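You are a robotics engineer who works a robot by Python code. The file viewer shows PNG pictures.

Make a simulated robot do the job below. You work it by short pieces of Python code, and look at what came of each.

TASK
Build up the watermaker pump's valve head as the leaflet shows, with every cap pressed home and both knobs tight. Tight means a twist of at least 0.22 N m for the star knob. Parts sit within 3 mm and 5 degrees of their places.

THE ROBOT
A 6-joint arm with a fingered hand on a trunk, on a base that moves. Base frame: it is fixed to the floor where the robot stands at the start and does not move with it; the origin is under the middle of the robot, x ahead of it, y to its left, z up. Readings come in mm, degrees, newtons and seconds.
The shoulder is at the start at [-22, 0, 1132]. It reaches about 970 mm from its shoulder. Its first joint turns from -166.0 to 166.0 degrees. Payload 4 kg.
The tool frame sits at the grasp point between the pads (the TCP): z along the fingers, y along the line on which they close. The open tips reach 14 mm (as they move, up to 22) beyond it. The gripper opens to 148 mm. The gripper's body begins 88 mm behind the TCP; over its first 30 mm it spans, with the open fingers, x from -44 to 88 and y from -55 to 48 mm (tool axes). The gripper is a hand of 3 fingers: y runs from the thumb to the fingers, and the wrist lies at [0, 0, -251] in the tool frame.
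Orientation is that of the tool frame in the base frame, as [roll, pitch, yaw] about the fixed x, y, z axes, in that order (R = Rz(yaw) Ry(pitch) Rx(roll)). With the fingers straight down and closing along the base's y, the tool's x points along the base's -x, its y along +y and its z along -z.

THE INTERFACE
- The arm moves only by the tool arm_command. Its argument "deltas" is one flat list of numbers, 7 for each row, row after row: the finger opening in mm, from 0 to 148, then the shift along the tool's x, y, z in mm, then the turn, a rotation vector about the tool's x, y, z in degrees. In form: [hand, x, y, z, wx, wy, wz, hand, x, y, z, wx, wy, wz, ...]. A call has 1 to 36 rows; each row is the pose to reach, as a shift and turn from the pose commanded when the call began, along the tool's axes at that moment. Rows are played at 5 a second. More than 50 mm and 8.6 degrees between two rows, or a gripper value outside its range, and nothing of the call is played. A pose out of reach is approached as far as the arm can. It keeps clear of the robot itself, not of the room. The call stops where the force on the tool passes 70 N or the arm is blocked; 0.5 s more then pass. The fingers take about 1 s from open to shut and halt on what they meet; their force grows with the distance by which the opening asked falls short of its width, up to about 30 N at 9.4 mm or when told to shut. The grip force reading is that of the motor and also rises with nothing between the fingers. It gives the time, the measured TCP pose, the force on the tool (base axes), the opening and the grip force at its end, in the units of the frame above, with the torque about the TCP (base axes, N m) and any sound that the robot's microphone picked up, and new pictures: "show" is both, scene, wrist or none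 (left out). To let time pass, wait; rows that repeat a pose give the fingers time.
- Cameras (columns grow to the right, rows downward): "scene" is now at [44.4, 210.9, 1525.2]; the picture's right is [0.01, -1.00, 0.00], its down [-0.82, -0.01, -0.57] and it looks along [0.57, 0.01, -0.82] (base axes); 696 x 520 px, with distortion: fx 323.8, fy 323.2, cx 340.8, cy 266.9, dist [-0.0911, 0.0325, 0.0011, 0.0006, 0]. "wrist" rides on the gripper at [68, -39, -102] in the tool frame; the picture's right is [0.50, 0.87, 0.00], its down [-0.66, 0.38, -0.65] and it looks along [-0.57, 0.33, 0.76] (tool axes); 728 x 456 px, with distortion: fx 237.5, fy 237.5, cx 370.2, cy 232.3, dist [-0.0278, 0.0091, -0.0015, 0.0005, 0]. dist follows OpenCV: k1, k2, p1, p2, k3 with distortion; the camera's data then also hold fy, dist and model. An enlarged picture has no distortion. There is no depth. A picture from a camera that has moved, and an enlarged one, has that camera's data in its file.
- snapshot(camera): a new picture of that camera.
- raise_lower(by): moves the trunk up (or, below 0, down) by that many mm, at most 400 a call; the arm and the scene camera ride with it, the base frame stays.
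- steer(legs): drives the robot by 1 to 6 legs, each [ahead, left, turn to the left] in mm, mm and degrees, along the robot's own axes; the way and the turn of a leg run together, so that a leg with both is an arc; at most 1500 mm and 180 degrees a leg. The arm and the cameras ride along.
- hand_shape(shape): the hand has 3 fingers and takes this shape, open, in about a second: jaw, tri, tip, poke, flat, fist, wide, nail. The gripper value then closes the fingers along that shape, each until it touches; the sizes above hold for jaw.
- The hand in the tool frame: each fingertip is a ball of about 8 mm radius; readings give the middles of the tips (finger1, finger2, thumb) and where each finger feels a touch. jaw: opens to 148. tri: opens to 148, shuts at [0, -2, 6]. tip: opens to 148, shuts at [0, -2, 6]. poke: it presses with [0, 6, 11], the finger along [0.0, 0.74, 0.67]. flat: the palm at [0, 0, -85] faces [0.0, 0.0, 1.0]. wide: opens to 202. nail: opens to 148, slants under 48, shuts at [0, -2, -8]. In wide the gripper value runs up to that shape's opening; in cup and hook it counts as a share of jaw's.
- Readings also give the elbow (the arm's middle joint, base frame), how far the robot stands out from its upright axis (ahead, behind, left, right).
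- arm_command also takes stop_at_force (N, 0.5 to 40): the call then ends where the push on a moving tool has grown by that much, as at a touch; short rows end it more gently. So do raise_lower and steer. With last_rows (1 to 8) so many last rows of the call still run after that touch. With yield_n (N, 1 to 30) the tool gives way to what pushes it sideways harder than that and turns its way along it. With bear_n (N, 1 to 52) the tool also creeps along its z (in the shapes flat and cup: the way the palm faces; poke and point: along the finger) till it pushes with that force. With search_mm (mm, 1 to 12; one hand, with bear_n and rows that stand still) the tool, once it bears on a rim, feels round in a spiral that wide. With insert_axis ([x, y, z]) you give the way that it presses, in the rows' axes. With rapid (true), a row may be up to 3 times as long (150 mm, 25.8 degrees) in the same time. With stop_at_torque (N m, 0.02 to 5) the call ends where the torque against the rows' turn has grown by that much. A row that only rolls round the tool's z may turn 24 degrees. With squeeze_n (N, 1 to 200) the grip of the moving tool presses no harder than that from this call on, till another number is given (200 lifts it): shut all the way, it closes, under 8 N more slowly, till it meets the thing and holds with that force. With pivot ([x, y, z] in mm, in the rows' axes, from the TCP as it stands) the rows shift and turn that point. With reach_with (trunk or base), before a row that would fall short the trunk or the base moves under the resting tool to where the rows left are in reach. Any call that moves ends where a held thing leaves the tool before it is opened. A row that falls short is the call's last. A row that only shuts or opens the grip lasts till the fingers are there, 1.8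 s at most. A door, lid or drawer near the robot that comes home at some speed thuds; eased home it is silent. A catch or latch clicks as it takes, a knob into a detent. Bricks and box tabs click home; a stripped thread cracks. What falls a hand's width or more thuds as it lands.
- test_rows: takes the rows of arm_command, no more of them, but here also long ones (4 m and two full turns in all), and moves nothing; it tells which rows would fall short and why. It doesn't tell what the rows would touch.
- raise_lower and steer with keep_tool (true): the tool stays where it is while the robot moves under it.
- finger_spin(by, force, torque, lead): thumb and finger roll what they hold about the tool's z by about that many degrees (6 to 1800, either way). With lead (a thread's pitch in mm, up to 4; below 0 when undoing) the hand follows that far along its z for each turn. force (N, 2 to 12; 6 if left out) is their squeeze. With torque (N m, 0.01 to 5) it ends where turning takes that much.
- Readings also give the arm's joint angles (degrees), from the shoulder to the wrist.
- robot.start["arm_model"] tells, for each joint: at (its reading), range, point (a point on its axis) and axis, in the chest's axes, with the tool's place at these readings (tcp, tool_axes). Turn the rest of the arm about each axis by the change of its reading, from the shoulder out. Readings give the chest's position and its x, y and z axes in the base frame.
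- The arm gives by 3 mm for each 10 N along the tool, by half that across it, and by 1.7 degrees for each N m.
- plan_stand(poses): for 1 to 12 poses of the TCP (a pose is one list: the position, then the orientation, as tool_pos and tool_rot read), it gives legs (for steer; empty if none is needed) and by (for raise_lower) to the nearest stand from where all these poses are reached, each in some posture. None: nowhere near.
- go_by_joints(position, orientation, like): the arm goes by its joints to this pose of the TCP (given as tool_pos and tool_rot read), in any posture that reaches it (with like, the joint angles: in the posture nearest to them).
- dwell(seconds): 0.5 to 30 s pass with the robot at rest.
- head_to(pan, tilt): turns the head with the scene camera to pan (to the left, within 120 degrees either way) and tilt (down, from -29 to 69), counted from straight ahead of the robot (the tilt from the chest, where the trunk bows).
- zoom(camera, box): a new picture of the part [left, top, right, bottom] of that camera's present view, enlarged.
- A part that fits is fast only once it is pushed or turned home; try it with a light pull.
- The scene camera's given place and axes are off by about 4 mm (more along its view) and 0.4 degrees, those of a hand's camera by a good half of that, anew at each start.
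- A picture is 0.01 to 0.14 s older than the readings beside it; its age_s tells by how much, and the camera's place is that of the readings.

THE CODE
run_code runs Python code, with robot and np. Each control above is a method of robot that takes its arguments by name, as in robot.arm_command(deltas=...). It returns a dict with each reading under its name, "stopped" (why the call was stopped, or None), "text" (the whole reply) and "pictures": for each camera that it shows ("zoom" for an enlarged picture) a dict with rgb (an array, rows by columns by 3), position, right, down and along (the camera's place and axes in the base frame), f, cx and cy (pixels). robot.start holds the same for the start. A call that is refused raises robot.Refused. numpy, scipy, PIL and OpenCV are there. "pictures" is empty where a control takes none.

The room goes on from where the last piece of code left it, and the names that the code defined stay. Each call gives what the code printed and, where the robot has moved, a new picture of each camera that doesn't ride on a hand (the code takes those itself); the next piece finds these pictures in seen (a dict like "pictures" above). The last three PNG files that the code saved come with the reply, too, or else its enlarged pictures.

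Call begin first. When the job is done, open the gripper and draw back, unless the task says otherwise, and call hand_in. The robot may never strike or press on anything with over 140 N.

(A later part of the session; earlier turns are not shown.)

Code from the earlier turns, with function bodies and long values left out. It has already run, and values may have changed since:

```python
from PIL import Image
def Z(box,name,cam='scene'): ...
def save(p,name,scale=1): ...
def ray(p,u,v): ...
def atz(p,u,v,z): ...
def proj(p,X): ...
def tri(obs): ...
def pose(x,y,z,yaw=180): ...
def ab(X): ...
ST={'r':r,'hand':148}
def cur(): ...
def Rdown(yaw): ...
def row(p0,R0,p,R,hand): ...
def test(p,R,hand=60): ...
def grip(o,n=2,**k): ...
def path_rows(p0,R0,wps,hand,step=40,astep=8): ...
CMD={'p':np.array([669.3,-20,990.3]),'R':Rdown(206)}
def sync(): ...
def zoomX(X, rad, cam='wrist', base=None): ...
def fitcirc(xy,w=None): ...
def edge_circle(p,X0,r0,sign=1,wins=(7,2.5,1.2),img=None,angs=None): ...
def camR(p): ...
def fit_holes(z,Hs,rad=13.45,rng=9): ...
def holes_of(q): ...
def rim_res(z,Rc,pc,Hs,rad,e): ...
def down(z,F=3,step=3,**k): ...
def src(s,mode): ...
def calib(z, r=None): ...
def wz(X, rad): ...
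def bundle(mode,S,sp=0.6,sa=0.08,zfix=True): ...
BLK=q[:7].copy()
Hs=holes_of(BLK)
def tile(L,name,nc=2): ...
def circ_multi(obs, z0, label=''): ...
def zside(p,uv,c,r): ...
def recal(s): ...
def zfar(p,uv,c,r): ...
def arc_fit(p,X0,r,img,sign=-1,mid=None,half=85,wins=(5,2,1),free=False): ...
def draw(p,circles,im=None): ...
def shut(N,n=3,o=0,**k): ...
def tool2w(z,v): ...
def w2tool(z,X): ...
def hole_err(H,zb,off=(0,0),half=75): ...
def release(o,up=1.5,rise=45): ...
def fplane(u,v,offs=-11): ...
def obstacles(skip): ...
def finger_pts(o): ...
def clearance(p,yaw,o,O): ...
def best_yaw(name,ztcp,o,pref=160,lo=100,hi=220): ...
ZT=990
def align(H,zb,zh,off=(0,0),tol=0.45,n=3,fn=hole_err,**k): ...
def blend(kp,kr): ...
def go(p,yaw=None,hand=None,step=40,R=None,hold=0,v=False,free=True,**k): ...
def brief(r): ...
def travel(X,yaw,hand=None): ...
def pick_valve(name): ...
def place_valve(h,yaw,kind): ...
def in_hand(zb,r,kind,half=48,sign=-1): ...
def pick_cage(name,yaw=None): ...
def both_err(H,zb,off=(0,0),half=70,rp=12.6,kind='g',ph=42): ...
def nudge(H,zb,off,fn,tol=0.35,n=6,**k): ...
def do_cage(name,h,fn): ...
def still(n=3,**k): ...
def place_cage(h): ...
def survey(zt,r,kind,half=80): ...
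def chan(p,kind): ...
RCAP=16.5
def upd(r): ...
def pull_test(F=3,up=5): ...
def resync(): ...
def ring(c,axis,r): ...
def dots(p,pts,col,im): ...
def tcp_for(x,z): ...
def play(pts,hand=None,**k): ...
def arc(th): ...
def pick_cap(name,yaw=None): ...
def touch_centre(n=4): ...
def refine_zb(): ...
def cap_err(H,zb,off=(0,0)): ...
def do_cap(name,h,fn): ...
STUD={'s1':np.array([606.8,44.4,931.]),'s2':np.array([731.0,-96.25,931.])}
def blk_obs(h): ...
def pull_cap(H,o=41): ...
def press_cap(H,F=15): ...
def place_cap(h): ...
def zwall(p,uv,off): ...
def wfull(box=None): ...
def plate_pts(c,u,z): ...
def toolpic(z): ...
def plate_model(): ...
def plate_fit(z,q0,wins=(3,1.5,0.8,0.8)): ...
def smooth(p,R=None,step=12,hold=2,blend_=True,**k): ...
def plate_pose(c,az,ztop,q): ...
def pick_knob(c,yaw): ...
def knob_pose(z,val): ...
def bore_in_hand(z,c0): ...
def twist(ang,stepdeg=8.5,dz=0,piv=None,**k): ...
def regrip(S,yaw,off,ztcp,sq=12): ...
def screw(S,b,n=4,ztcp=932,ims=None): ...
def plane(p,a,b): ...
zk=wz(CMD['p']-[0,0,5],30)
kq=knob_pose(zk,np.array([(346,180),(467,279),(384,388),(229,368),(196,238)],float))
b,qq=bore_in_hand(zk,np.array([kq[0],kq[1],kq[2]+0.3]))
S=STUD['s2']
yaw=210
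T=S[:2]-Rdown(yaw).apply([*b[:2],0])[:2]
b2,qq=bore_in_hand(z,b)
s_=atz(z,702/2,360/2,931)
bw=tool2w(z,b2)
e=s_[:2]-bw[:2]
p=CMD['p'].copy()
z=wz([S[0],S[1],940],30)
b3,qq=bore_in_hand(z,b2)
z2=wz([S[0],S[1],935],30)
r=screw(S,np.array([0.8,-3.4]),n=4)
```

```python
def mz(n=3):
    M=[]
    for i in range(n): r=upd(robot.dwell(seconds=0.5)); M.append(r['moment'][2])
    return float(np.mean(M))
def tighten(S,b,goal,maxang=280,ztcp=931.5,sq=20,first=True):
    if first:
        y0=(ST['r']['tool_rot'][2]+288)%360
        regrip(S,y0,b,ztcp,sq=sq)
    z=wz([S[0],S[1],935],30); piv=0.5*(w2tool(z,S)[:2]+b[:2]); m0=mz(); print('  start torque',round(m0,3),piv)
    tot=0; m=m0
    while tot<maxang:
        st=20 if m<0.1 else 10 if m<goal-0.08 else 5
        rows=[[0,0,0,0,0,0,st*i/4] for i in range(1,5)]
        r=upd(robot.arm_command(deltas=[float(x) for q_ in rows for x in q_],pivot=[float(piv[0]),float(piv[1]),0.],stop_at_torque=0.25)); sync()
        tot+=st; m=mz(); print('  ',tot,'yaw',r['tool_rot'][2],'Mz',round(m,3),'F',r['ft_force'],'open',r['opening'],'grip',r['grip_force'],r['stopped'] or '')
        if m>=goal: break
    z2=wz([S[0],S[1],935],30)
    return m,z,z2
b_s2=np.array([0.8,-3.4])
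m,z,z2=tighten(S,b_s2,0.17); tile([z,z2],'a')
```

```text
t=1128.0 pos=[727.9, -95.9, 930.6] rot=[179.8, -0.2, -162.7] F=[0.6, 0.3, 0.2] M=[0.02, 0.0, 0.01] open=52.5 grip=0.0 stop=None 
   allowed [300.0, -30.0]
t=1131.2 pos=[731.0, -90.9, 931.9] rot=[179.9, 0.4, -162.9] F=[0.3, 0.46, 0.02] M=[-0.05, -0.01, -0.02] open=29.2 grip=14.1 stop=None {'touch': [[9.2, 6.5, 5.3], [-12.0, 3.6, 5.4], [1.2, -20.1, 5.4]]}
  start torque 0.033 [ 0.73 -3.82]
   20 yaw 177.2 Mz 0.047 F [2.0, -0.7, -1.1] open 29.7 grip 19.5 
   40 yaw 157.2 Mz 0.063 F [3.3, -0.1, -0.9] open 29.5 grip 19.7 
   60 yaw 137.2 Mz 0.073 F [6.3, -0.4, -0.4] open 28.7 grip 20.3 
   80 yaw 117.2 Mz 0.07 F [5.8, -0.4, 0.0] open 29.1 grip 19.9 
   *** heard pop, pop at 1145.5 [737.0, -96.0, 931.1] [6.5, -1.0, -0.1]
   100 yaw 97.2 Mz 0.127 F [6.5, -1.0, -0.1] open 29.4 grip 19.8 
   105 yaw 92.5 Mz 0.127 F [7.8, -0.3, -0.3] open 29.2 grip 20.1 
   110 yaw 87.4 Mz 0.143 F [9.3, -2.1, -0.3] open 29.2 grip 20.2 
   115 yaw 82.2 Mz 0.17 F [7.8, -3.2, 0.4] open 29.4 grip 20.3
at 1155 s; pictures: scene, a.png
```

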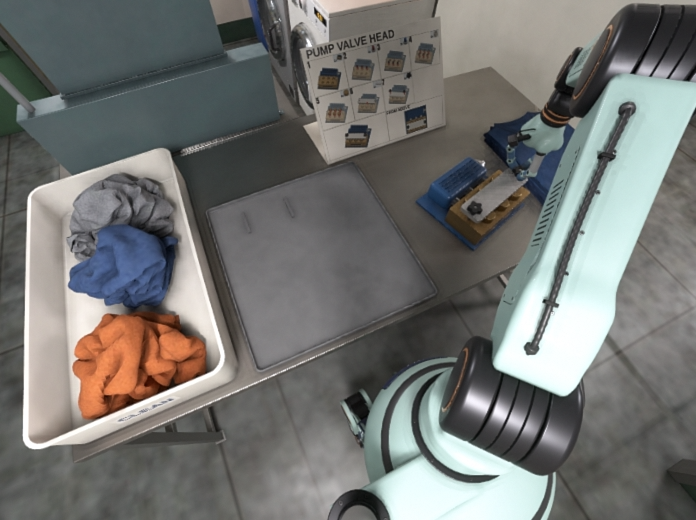

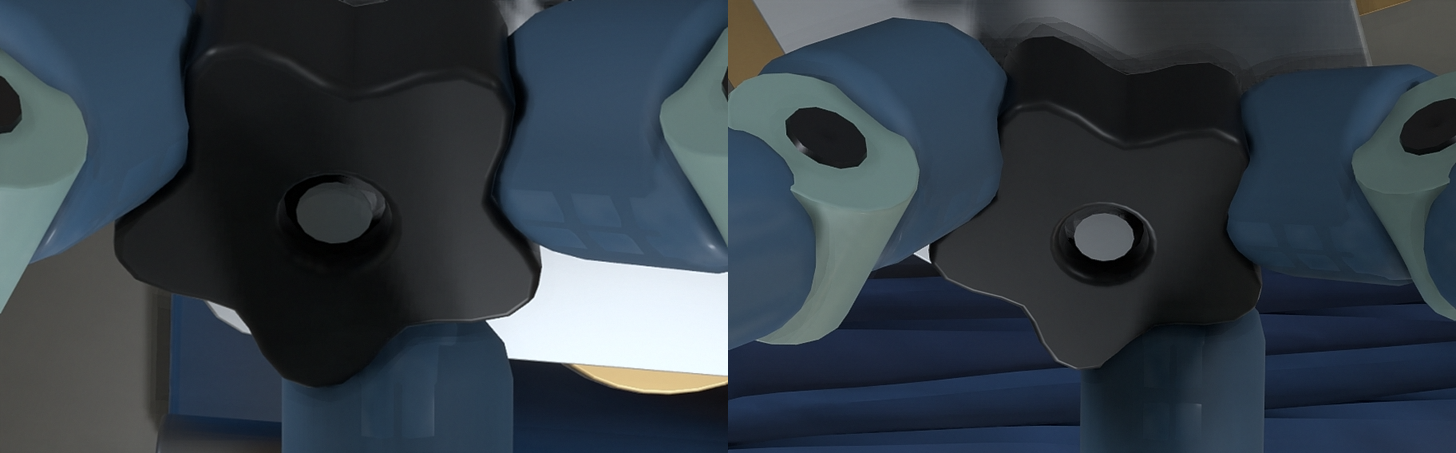

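```python
r=go(CMD['p'],R=CMD['R'],hand=52,hold=3); resync(); sync()
r=go(CMD['p']+[0,0,55],R=CMD['R'],step=12,hold=1)
r=twist(-108,stepdeg=22); resync()
go([BLK[0]-60,BLK[1]-55,985],190,148,hold=3)
dn=np.array([np.cos(np.radians(221.4)),np.sin(np.radians(221.4)),0])
def side_view(h):
    p=Hs[h]+dn*115; go([p[0],p[1],985],191.4,148,hold=1); go([p[0],p[1],925],hold=3,step=20,stop_at_force=5)
    return wz(Hs[h]+[0,0,18],42)
V=[]
p=np.array([*BLK[:2],0])+dn*165; go([p[0],p[1],985],191.4,148,hold=1); go([p[0],p[1],900],hold=3,step=20,stop_at_force=5,v=True)
zf=wfull(); 
V=[wz(Hs[h]+[0,0,18],36) for h in ['F3','F2','F1']]
tile([zf]+V,'a')
```

```text
*** heard snap, snap at 1157.7 [736.0, -97.4, 930.2] [0.1, -0.7, 0.4]
t=1161.2 pos=[734.1, -98.6, 986.9] rot=[-179.9, 0.4, -169.9] F=[0.2, 0.4, 0.2] M=[0.02, 0.02, 0.0] open=52.3 grip=0.1 stop=None 
   allowed [300.0, -40.0]
t=1168.4 pos=[544.6, -133.4, 898.7] rot=[179.9, -0.2, -168.9] F=[0.07, -0.41, -0.3] M=[0.02, -0.01, -0.04] open=147.3 grip=0.1 stop=None
at 1168 s; pictures: scene, a.png
```

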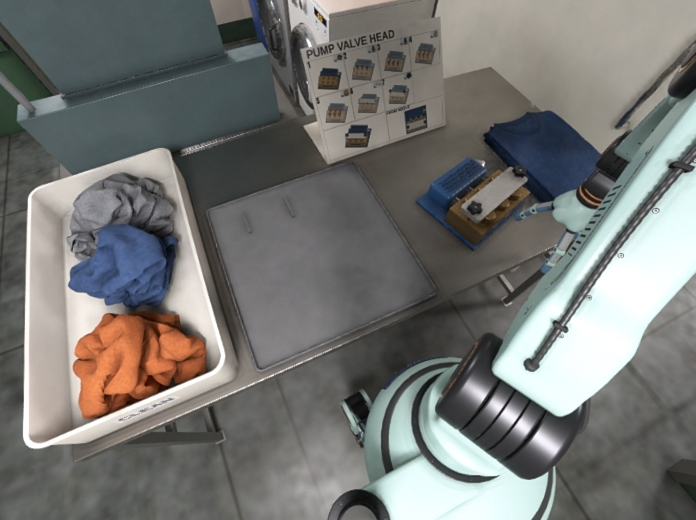

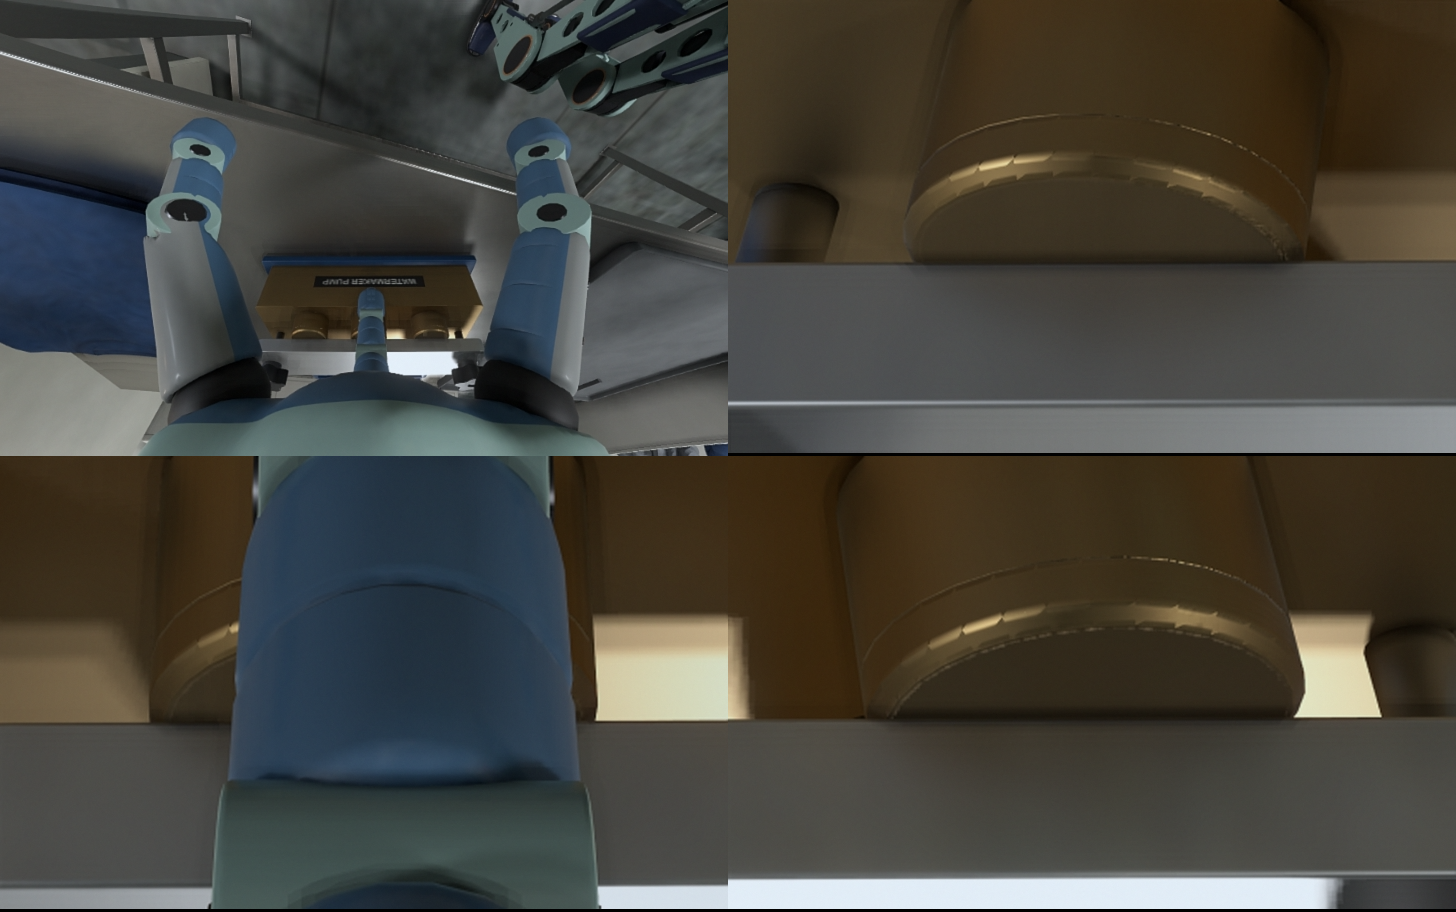

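```python
SND=[]
def upd(r):
    if 'tool_pos' in r: ST['r']=r
    if r.get('heard'): SND.append(r['heard']); print('   *** heard',r['heard'],'at',r['time_s'])
    return r
def mz(S,n=4):
    M=[];F=[]
    for i in range(n):
        r=upd(robot.dwell(seconds=0.5)); f=np.array(r['mean force']); d=(np.array(r['tool_pos'])-S)/1000
        M.append(r['moment'][2]+d[0]*f[1]-d[1]*f[0]); F.append(f)
    return float(np.mean(M)),np.mean(F,0)
def tighten(S,goal,maxang=200,b=None):
    z=wz([S[0],S[1],935],30); piv=w2tool(z,S)[:2]; m,F=mz(S); print('  start torque',round(m,3),piv,F)
    tot=0
    while tot<maxang:
        st=15 if m<0.1 else 8 if m<goal-0.06 else 4
        sh=CMD['R'].inv().apply([F[0],F[1],0])*0.2 if np.hypot(*F[:2])>2.5 else np.zeros(3)   # give way to side force
        rows=[[0,sh[0]*i/4,sh[1]*i/4,0,0,0,st*i/4] for i in range(1,5)]
        r=upd(robot.arm_command(deltas=[float(x) for q_ in rows for x in q_],pivot=[float(piv[0]),float(piv[1]),0.],stop_at_torque=0.25)); sync()
        tot+=st; m,F=mz(S); print('  ',tot,'yaw',r['tool_rot'][2],'Mz',round(m,3),'F',F,'open',r['opening'],'grip',r['grip_force'],r['stopped'] or '')
        if m>=goal: break
    return m,z,wz([S[0],S[1],935],30)
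def onto_knob(S,yaw,b,sq=20,ztcp=931.5):
    T=S[:2]-Rdown(yaw).apply([*b[:2],0])[:2]
    go([*CMD['p'][:2],ZT],step=20,hold=1); go([T[0],T[1],ZT],yaw,52,hold=3); resync()
    go([T[0],T[1],955],step=12,hold=2); r=down(ztcp,F=4,step=4); assert not r['stopped']
    r=shut(sq,n=5); brief(r)
def off_knob():
    r=go(CMD['p'],R=CMD['R'],hand=52,hold=3); resync(); sync()
    r=go(CMD['p']+[0,0,55],R=CMD['R'],step=12,hold=1); resync(); ST['yaw']=r['tool_rot'][2]%360
b_s1=np.array([1.0,3.7]); S=STUD['s1']
onto_knob(S,211.9,b_s1)
m,z,z2=tighten(S,0.17); tile([z,z2],'a'); print(SND)
```

```text
t=1178.3 pos=[606.9, 40.4, 928.0] rot=[-179.9, -0.3, -148.0] F=[-0.08, -0.76, 0.16] M=[-0.02, 0.05, -0.06] open=27.1 grip=13.9 stop=None {'touch': [[13.3, 7.4, 6.1], [-14.5, 10.4, 5.1], [-0.2, -14.2, 4.5]]}
  start torque -0.036 [-1.5   4.18] [-0.12 -0.34  0.01]
   15 yaw -162.8 Mz 0.082 F [ 1.   -3.9   0.16] open 26.6 grip 20.1 
   30 yaw -177.9 Mz 0.083 F [-0.88 -3.4  -0.  ] open 26.1 grip 20.5 
   45 yaw 167.3 Mz 0.123 F [-1.49 -0.5  -0.21] open 26.2 grip 20.0 
   49 yaw 163.4 Mz 0.113 F [ 0.88 -2.98 -0.42] open 26.2 grip 19.9 
   53 yaw 159.3 Mz 0.135 F [-1.07 -3.02 -0.23] open 25.8 grip 20.6 
   57 yaw 155.2 Mz 0.12 F [-1.48  0.35 -2.86] open 25.9 grip 20.4 
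   61 yaw 151.6 Mz 0.145 F [-1.94  1.21 -3.63] open 26.7 grip 19.9 
   65 yaw 147.4 Mz 0.128 F [-1.61  1.06 -2.94] open 26.0 grip 20.1 
   69 yaw 143.5 Mz 0.125 F [-1.28 -0.57 -2.66] open 26.1 grip 20.2 
   73 yaw 139.3 Mz 0.142 F [-1.81  0.45 -3.28] open 26.1 grip 20.1 
   77 yaw 135.3 Mz 0.166 F [-3.48  0.38 -2.9 ] open 25.6 grip 20.1 
   81 yaw 131.7 Mz 0.177 F [-1.67 -0.24 -3.5 ] open 25.6 grip 20.3 
[]
at 1221 s; pictures: scene, a.png
```

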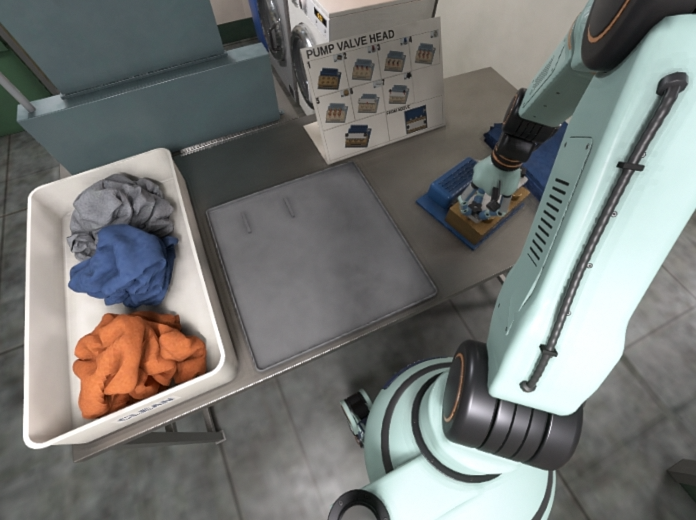

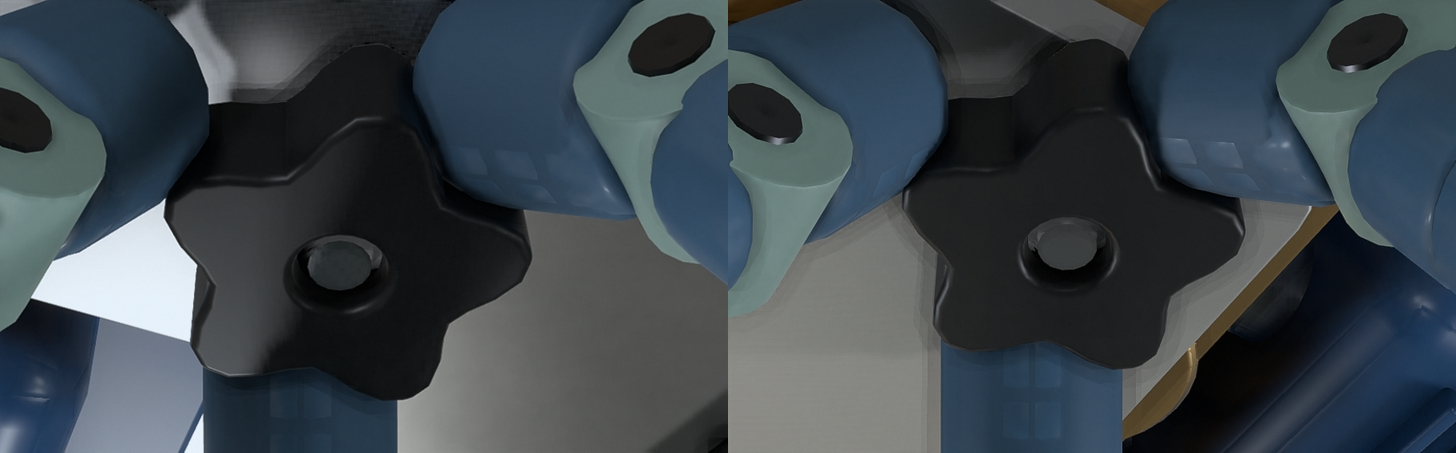

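```python
m,z,z2=tighten(S,0.28,maxang=100); print(SND); yaw1=ST['r']['tool_rot'][2]
off_knob(); print(SND)
z3=wz([S[0],S[1],930],40); tile([z2,z3],'a')
```

```text
start torque 0.153 [0.12 5.77] [-1.67  0.24 -3.32]
   8 yaw 123.4 Mz 0.236 F [ 1.52 -1.67 -0.3 ] open 26.3 grip 19.9 
   12 yaw 119.4 Mz 0.231 F [-0.79  0.72 -3.3 ] open 25.9 grip 19.7 
   16 yaw 115.4 Mz 0.229 F [-1.25  0.69 -3.69] open 26.0 grip 19.4 
   20 yaw 111.6 Mz 0.231 F [-1.17  0.36 -0.39] open 25.9 grip 20.1 
   24 yaw 107.4 Mz 0.266 F [-0.95  0.7  -3.52] open 25.9 grip 19.9 
   28 yaw 103.8 Mz 0.297 F [-0.54  1.02 -0.71] open 26.1 grip 19.7 
[]
[]
at 1248 s; pictures: scene, a.png
```

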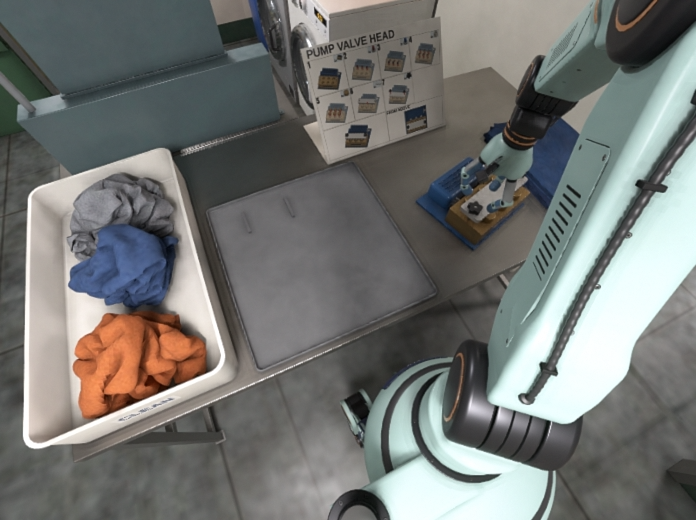

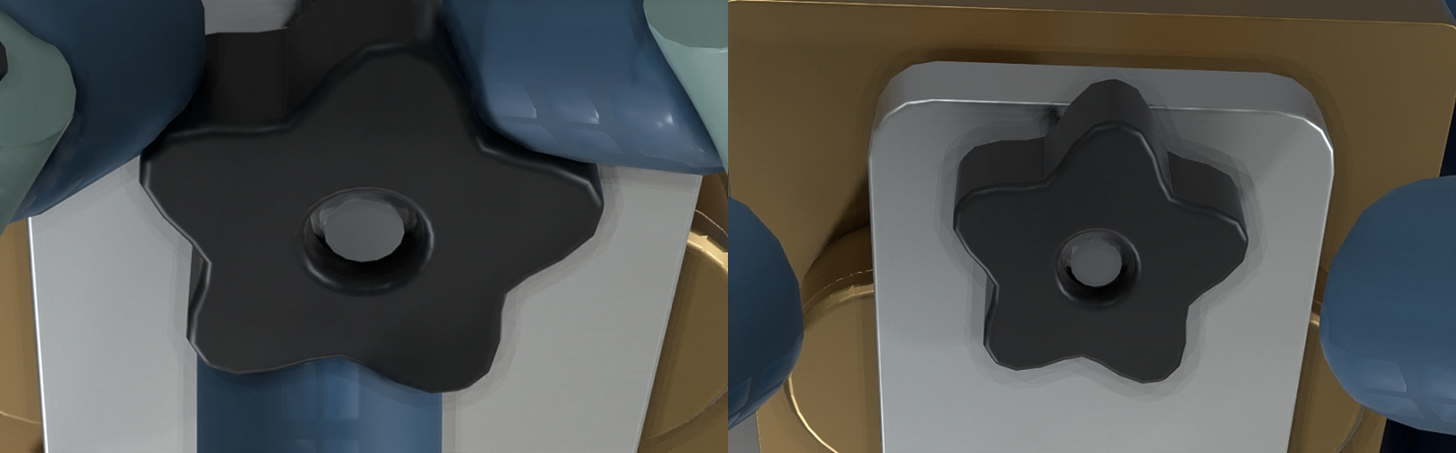

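```python
S=STUD['s2']; onto_knob(S,158,b_s2)
m,z,z2=tighten(S,0.30,maxang=130); print(SND); yaw2=ST['r']['tool_rot'][2]
off_knob(); print(SND)
z3=wz([S[0],S[1],930],40); tile([z,z2,z3],'a')
```

```text
t=1256.9 pos=[734.5, -90.4, 930.8] rot=[-179.8, -0.3, 157.5] F=[-0.18, 0.37, -0.02] M=[-0.05, 0.01, -0.12] open=29.9 grip=20.1 stop=None {'touch': [[9.6, 5.1, 2.8], [-9.8, 4.6, 3.9], [-2.1, -20.3, 4.9]]}
  start torque -0.1 [ 0.68 -4.89] [-0.39  2.89  0.03]
   15 yaw 144.6 Mz 0.249 F [2.17 1.25 0.04] open 30.2 grip 19.6 stopped in row 4: the torque grew by the amount asked; the commanded pose is now the measured one
   19 yaw 140.8 Mz 0.332 F [-0.87  0.24  0.02] open 30.0 grip 20.6 
[]
[]
at 1271 s; pictures: scene, a.png
```

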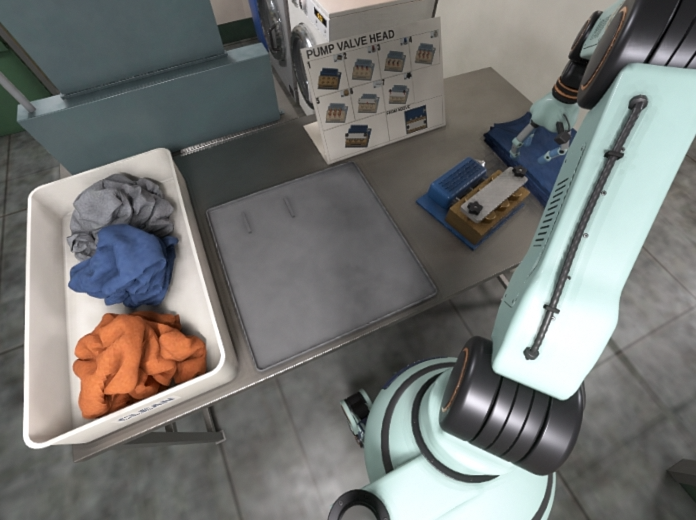

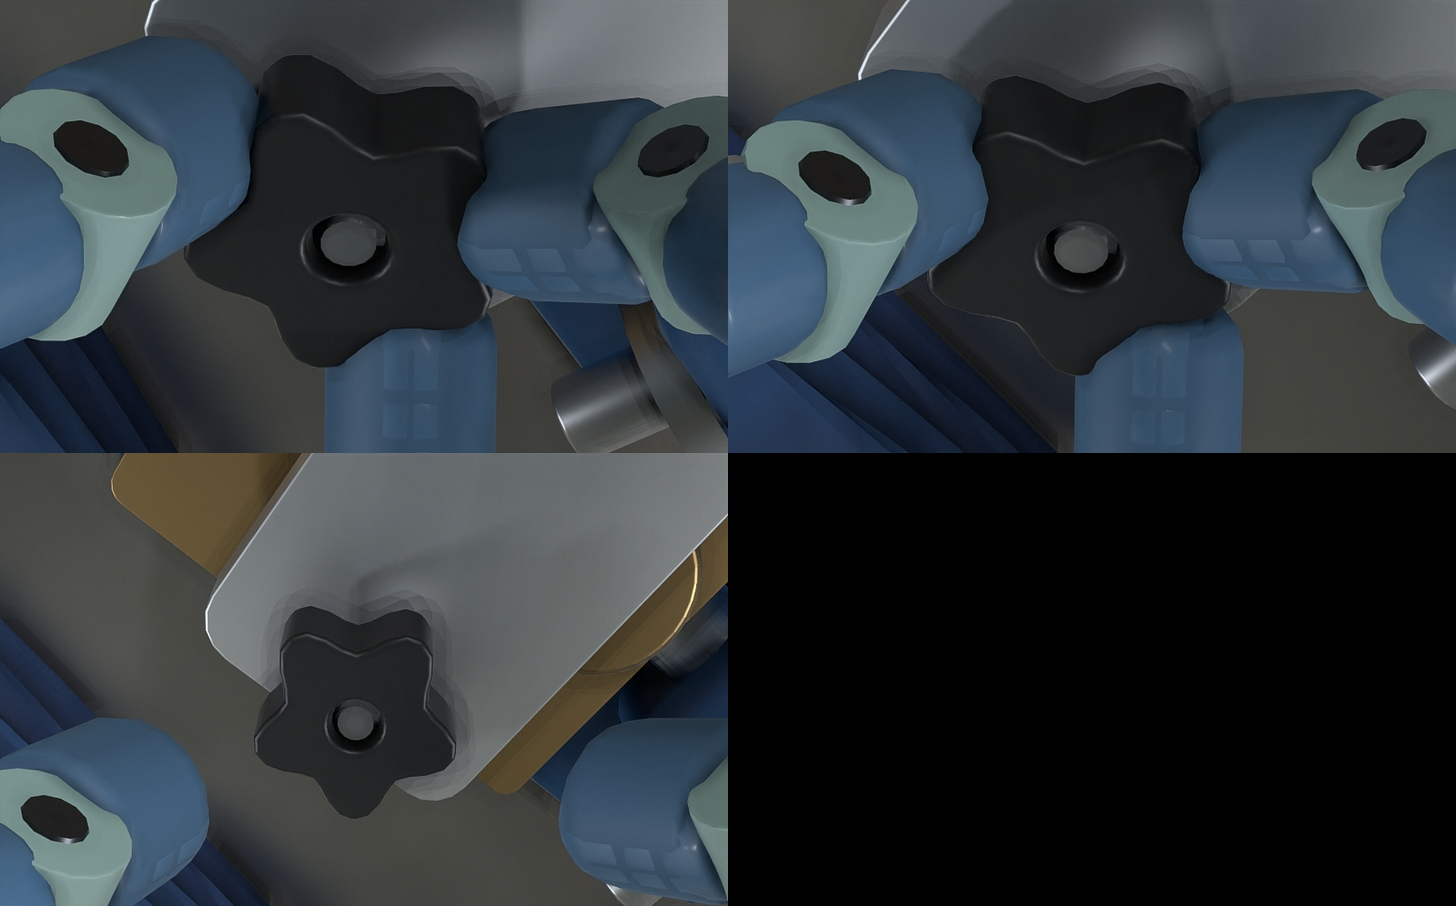

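```python
def az(p,uvs,cuv):
    c=atz(p,*cuv,932.5); return [round(float(np.degrees(np.arctan2(*(atz(p,u,v,932.5)-c)[[1,0]]))%72),1) for u,v in uvs]
print('before',az(z,[(376,158),(272,304),(395,329)],(346,249)))
print('loaded',az(z2,[(357,163),(292,324),(415,331)],(353,257)))
print('after',az(z3,[(356,203),(322,330),(391,330),(286,251),(425,252)],(355,273)))
S=STUD['s1']; onto_knob(S,yaw1+72+6,b_s1)
m,za,zb_=tighten(S,0.31,maxang=60); print(SND); yaw1=ST['r']['tool_rot'][2]
off_knob(); print(SND)
zc=wz([S[0],S[1],930],40); tile([za,zb_,zc],'a')
```

```text
before [27.7, 32.1, 32.6]
loaded [23.4, 25.6, 23.9]
after [24.5, 33.1, 20.1, 25.4, 26.1]
t=1278.9 pos=[611.1, 40.0, 930.7] rot=[-179.8, 0.0, -178.1] F=[0.45, -0.67, 0.28] M=[-0.05, 0.04, 0.14] open=25.4 grip=20.3 stop=None {'touch': [[15.7, 11.1, 5.5], [-10.6, 5.3, 4.4], [2.4, -14.7, 4.9]]}
  start torque 0.221 [2.68 4.7 ] [ 1.84 -2.32 -0.1 ]
   8 yaw 174.4 Mz 0.342 F [-0.37 -3.57 -0.1 ] open 25.4 grip 19.9 
[]
[]
at 1288 s; pictures: scene, a.png
```

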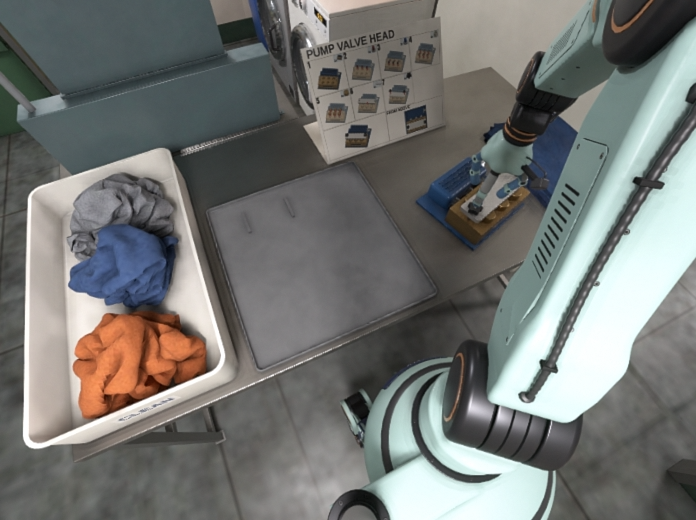

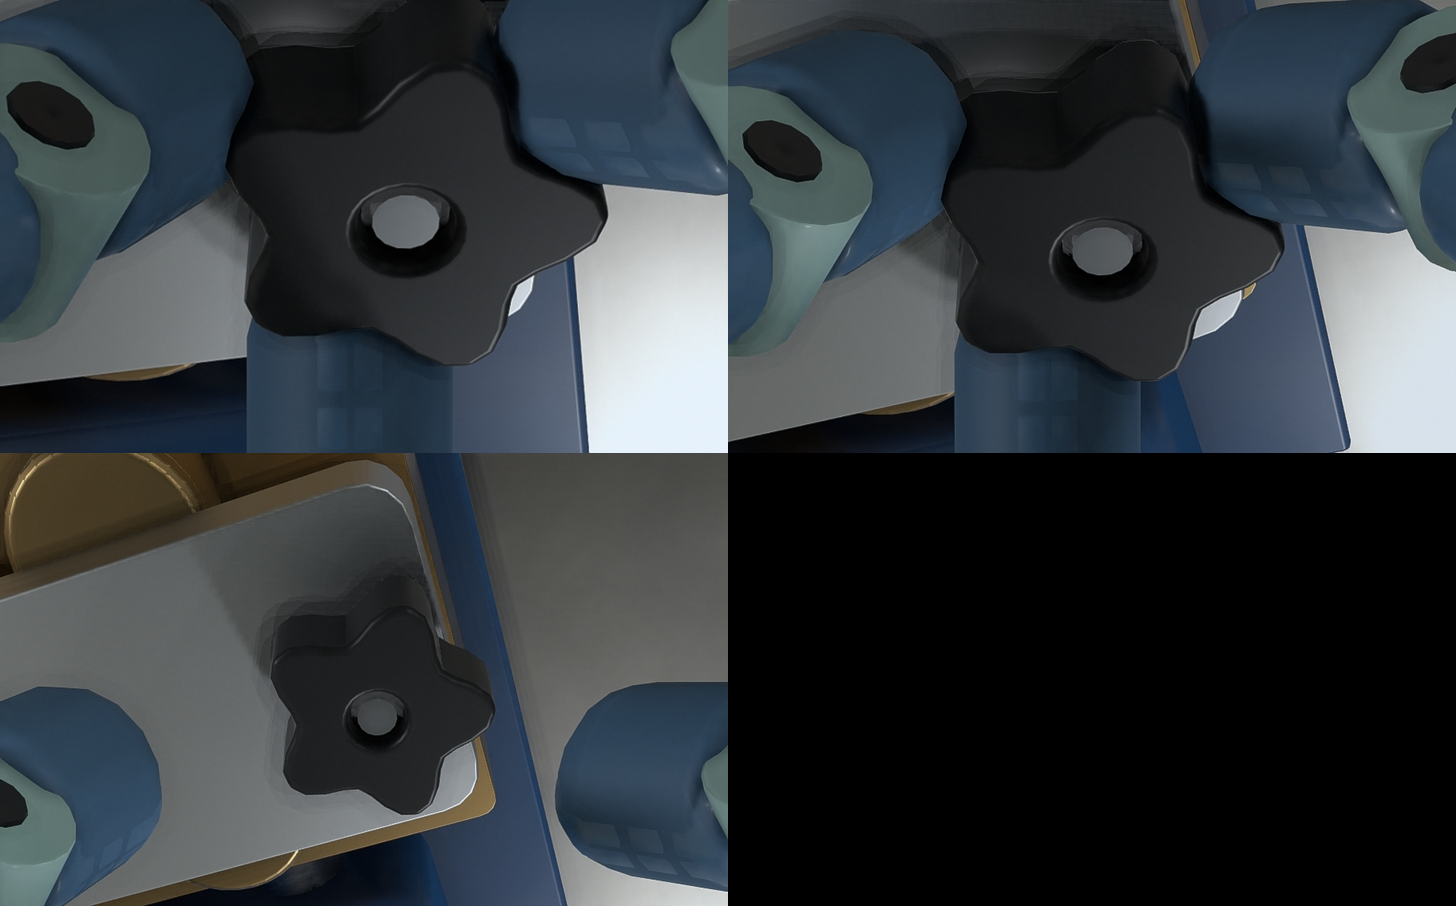

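```python
S=STUD['s2']; onto_knob(S,150,b_s2)
m,za,zb_=tighten(S,0.31,maxang=40); print(SND)
off_knob(); print(SND)
r=upd(robot.dwell(seconds=2))
go([BLK[0]-45,BLK[1]-45,1000],190,148,hold=3); zA=wz([*BLK[:2],905],135)
go([BLK[0]+55,BLK[1]+50,1020],hold=3); zB=wz([*BLK[:2],905],135)
tile([za,zb_,zA,zB],'a'); print(SND)
```

```text
t=1296.5 pos=[735.4, -93.7, 933.3] rot=[-180.0, -0.2, 149.8] F=[-0.19, 0.37, 0.21] M=[-0.02, 0.02, -0.11] open=30.0 grip=20.2 stop=None {'touch': [[11.5, 6.4, 4.0], [-11.9, 5.8, 5.1], [-2.1, -20.5, 5.3]]}
  start torque -0.15 [ 2.   -3.44] [-0.37  1.41  0.17]
   15 yaw 135.6 Mz 0.348 F [4.61 0.48 0.07] open 29.0 grip 19.8 
[]
[]
[]
at 1312 s; pictures: scene, a.png
```

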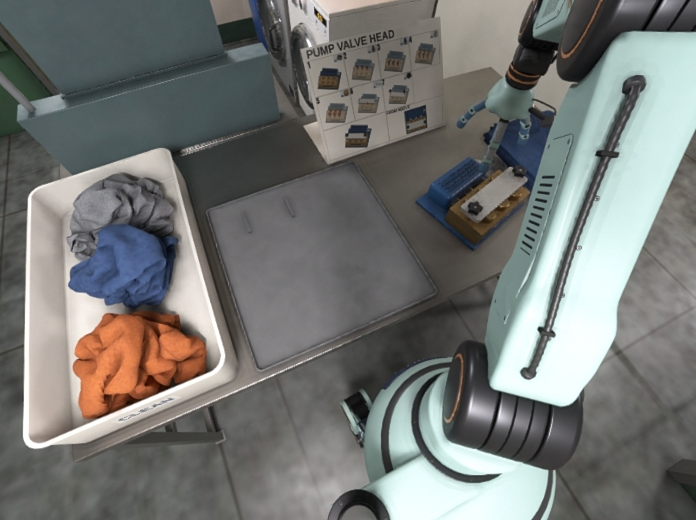

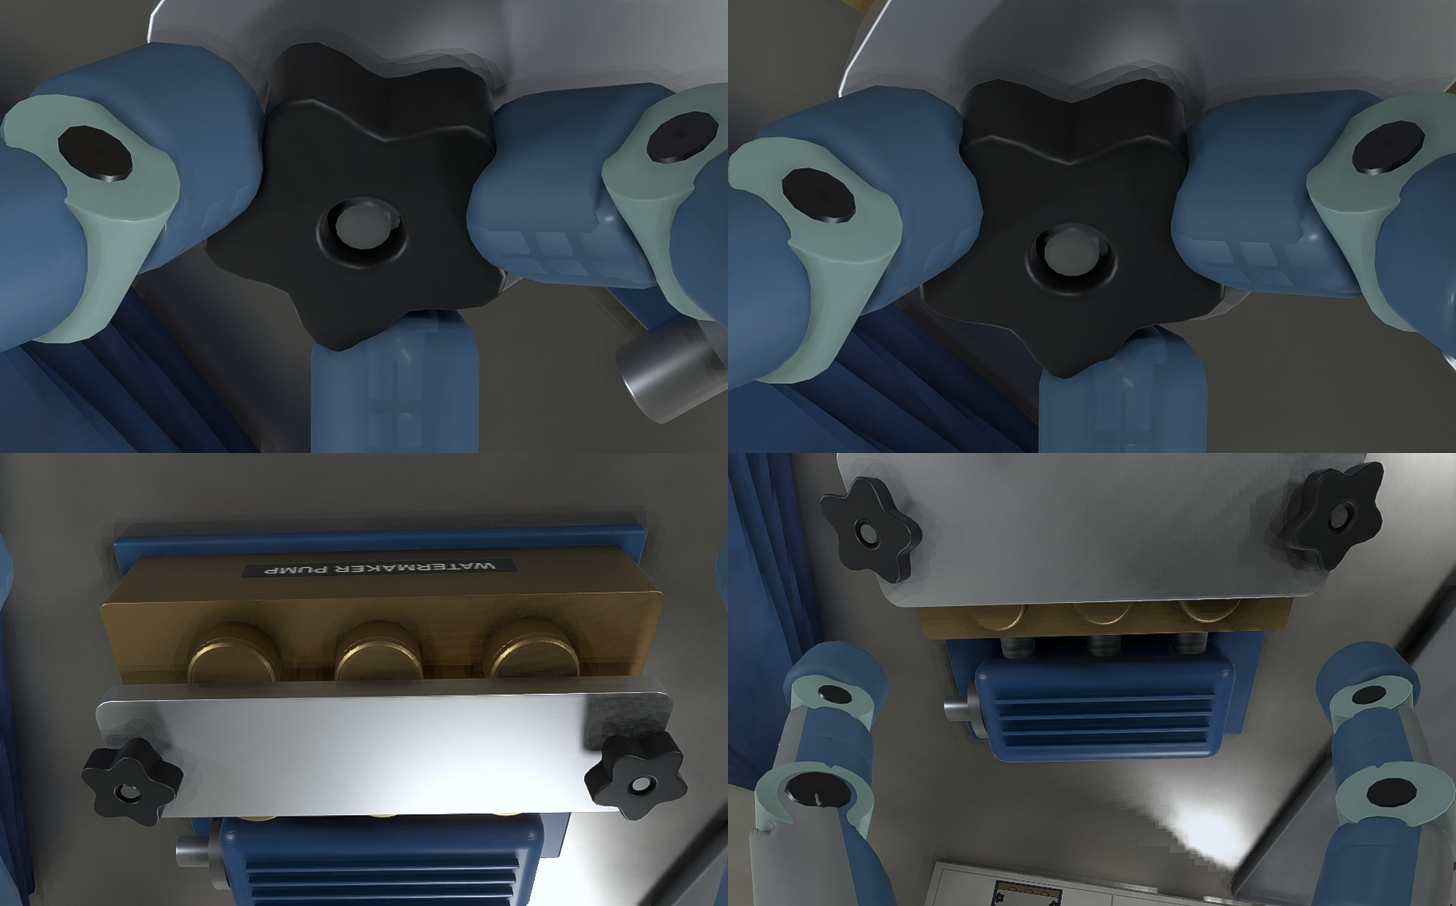

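```python
go([BLK[0]+20,BLK[1]+15,1005],100,148,hold=1)
go([BLK[0]+38,BLK[1]+33,995],11.4,148,hold=3); zC=wz([*BLK[:2],900],120)
imC=draw(zC,[([*Hs[k][:2],900.8],RCAP,(0,255,0)) for k in ['B1','B2','B3']])
go([BLK[0],BLK[1],1060],100,hold=1); go([560,120,1100],176,hold=1)
r=upd(robot.hand_shape(shape='jaw'))
r=go([520,260,1110],176,148,hold=3,v=True)
r=upd(robot.dwell(seconds=2))
go([440,-130,1120],176,148,hold=3,v=True)
sF=zoomX([*BLK[:2],890],130,cam='scene')
tile([imC,sF],'a'); print(SND)
```

```text
t=1325.7 pos=[516.6, 260.8, 1109.2] rot=[180.0, 0.3, 176.1] F=[0.06, 0.43, 0.2] M=[0.02, -0.02, 0.0] open=148.0 grip=0.1 stop=None 
t=1330.4 pos=[439.6, -129.6, 1119.5] rot=[179.9, 0.3, 176.1] F=[-0.33, -0.31, 0.18] M=[-0.02, 0.03, -0.01] open=148.0 grip=0.1 stop=None 
[]
at 1330 s; pictures: scene, a.png
```

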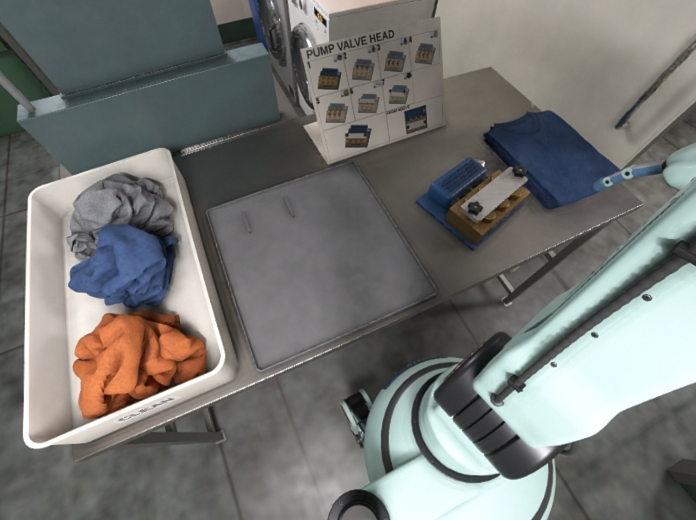

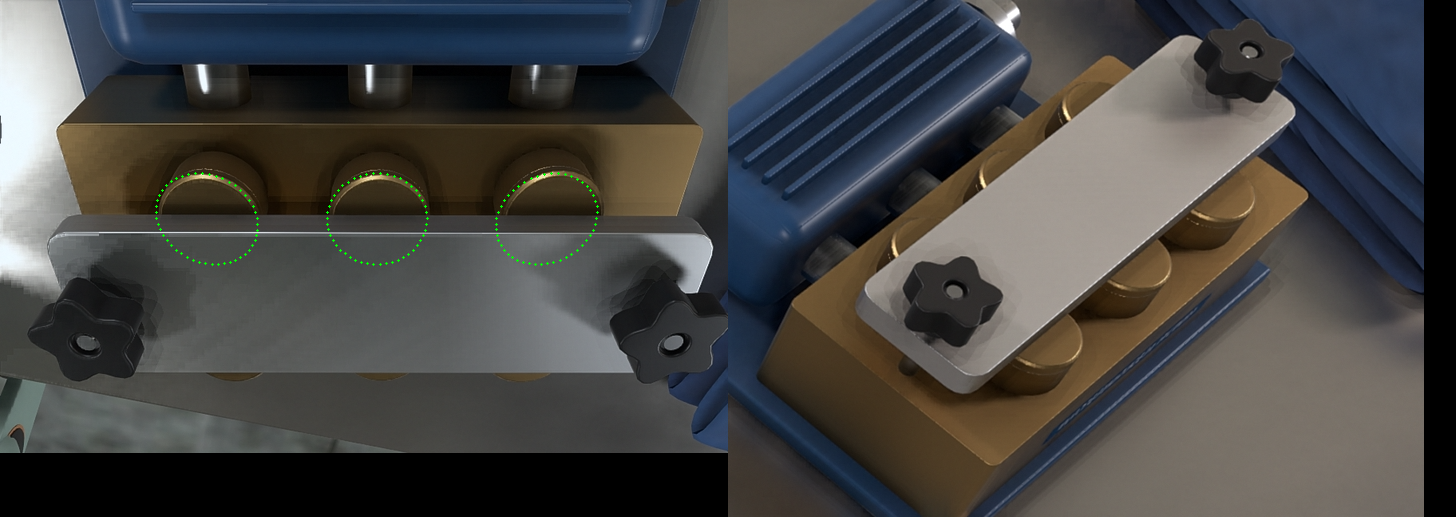

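Request:
hand_in()

```text
Handed in.
```

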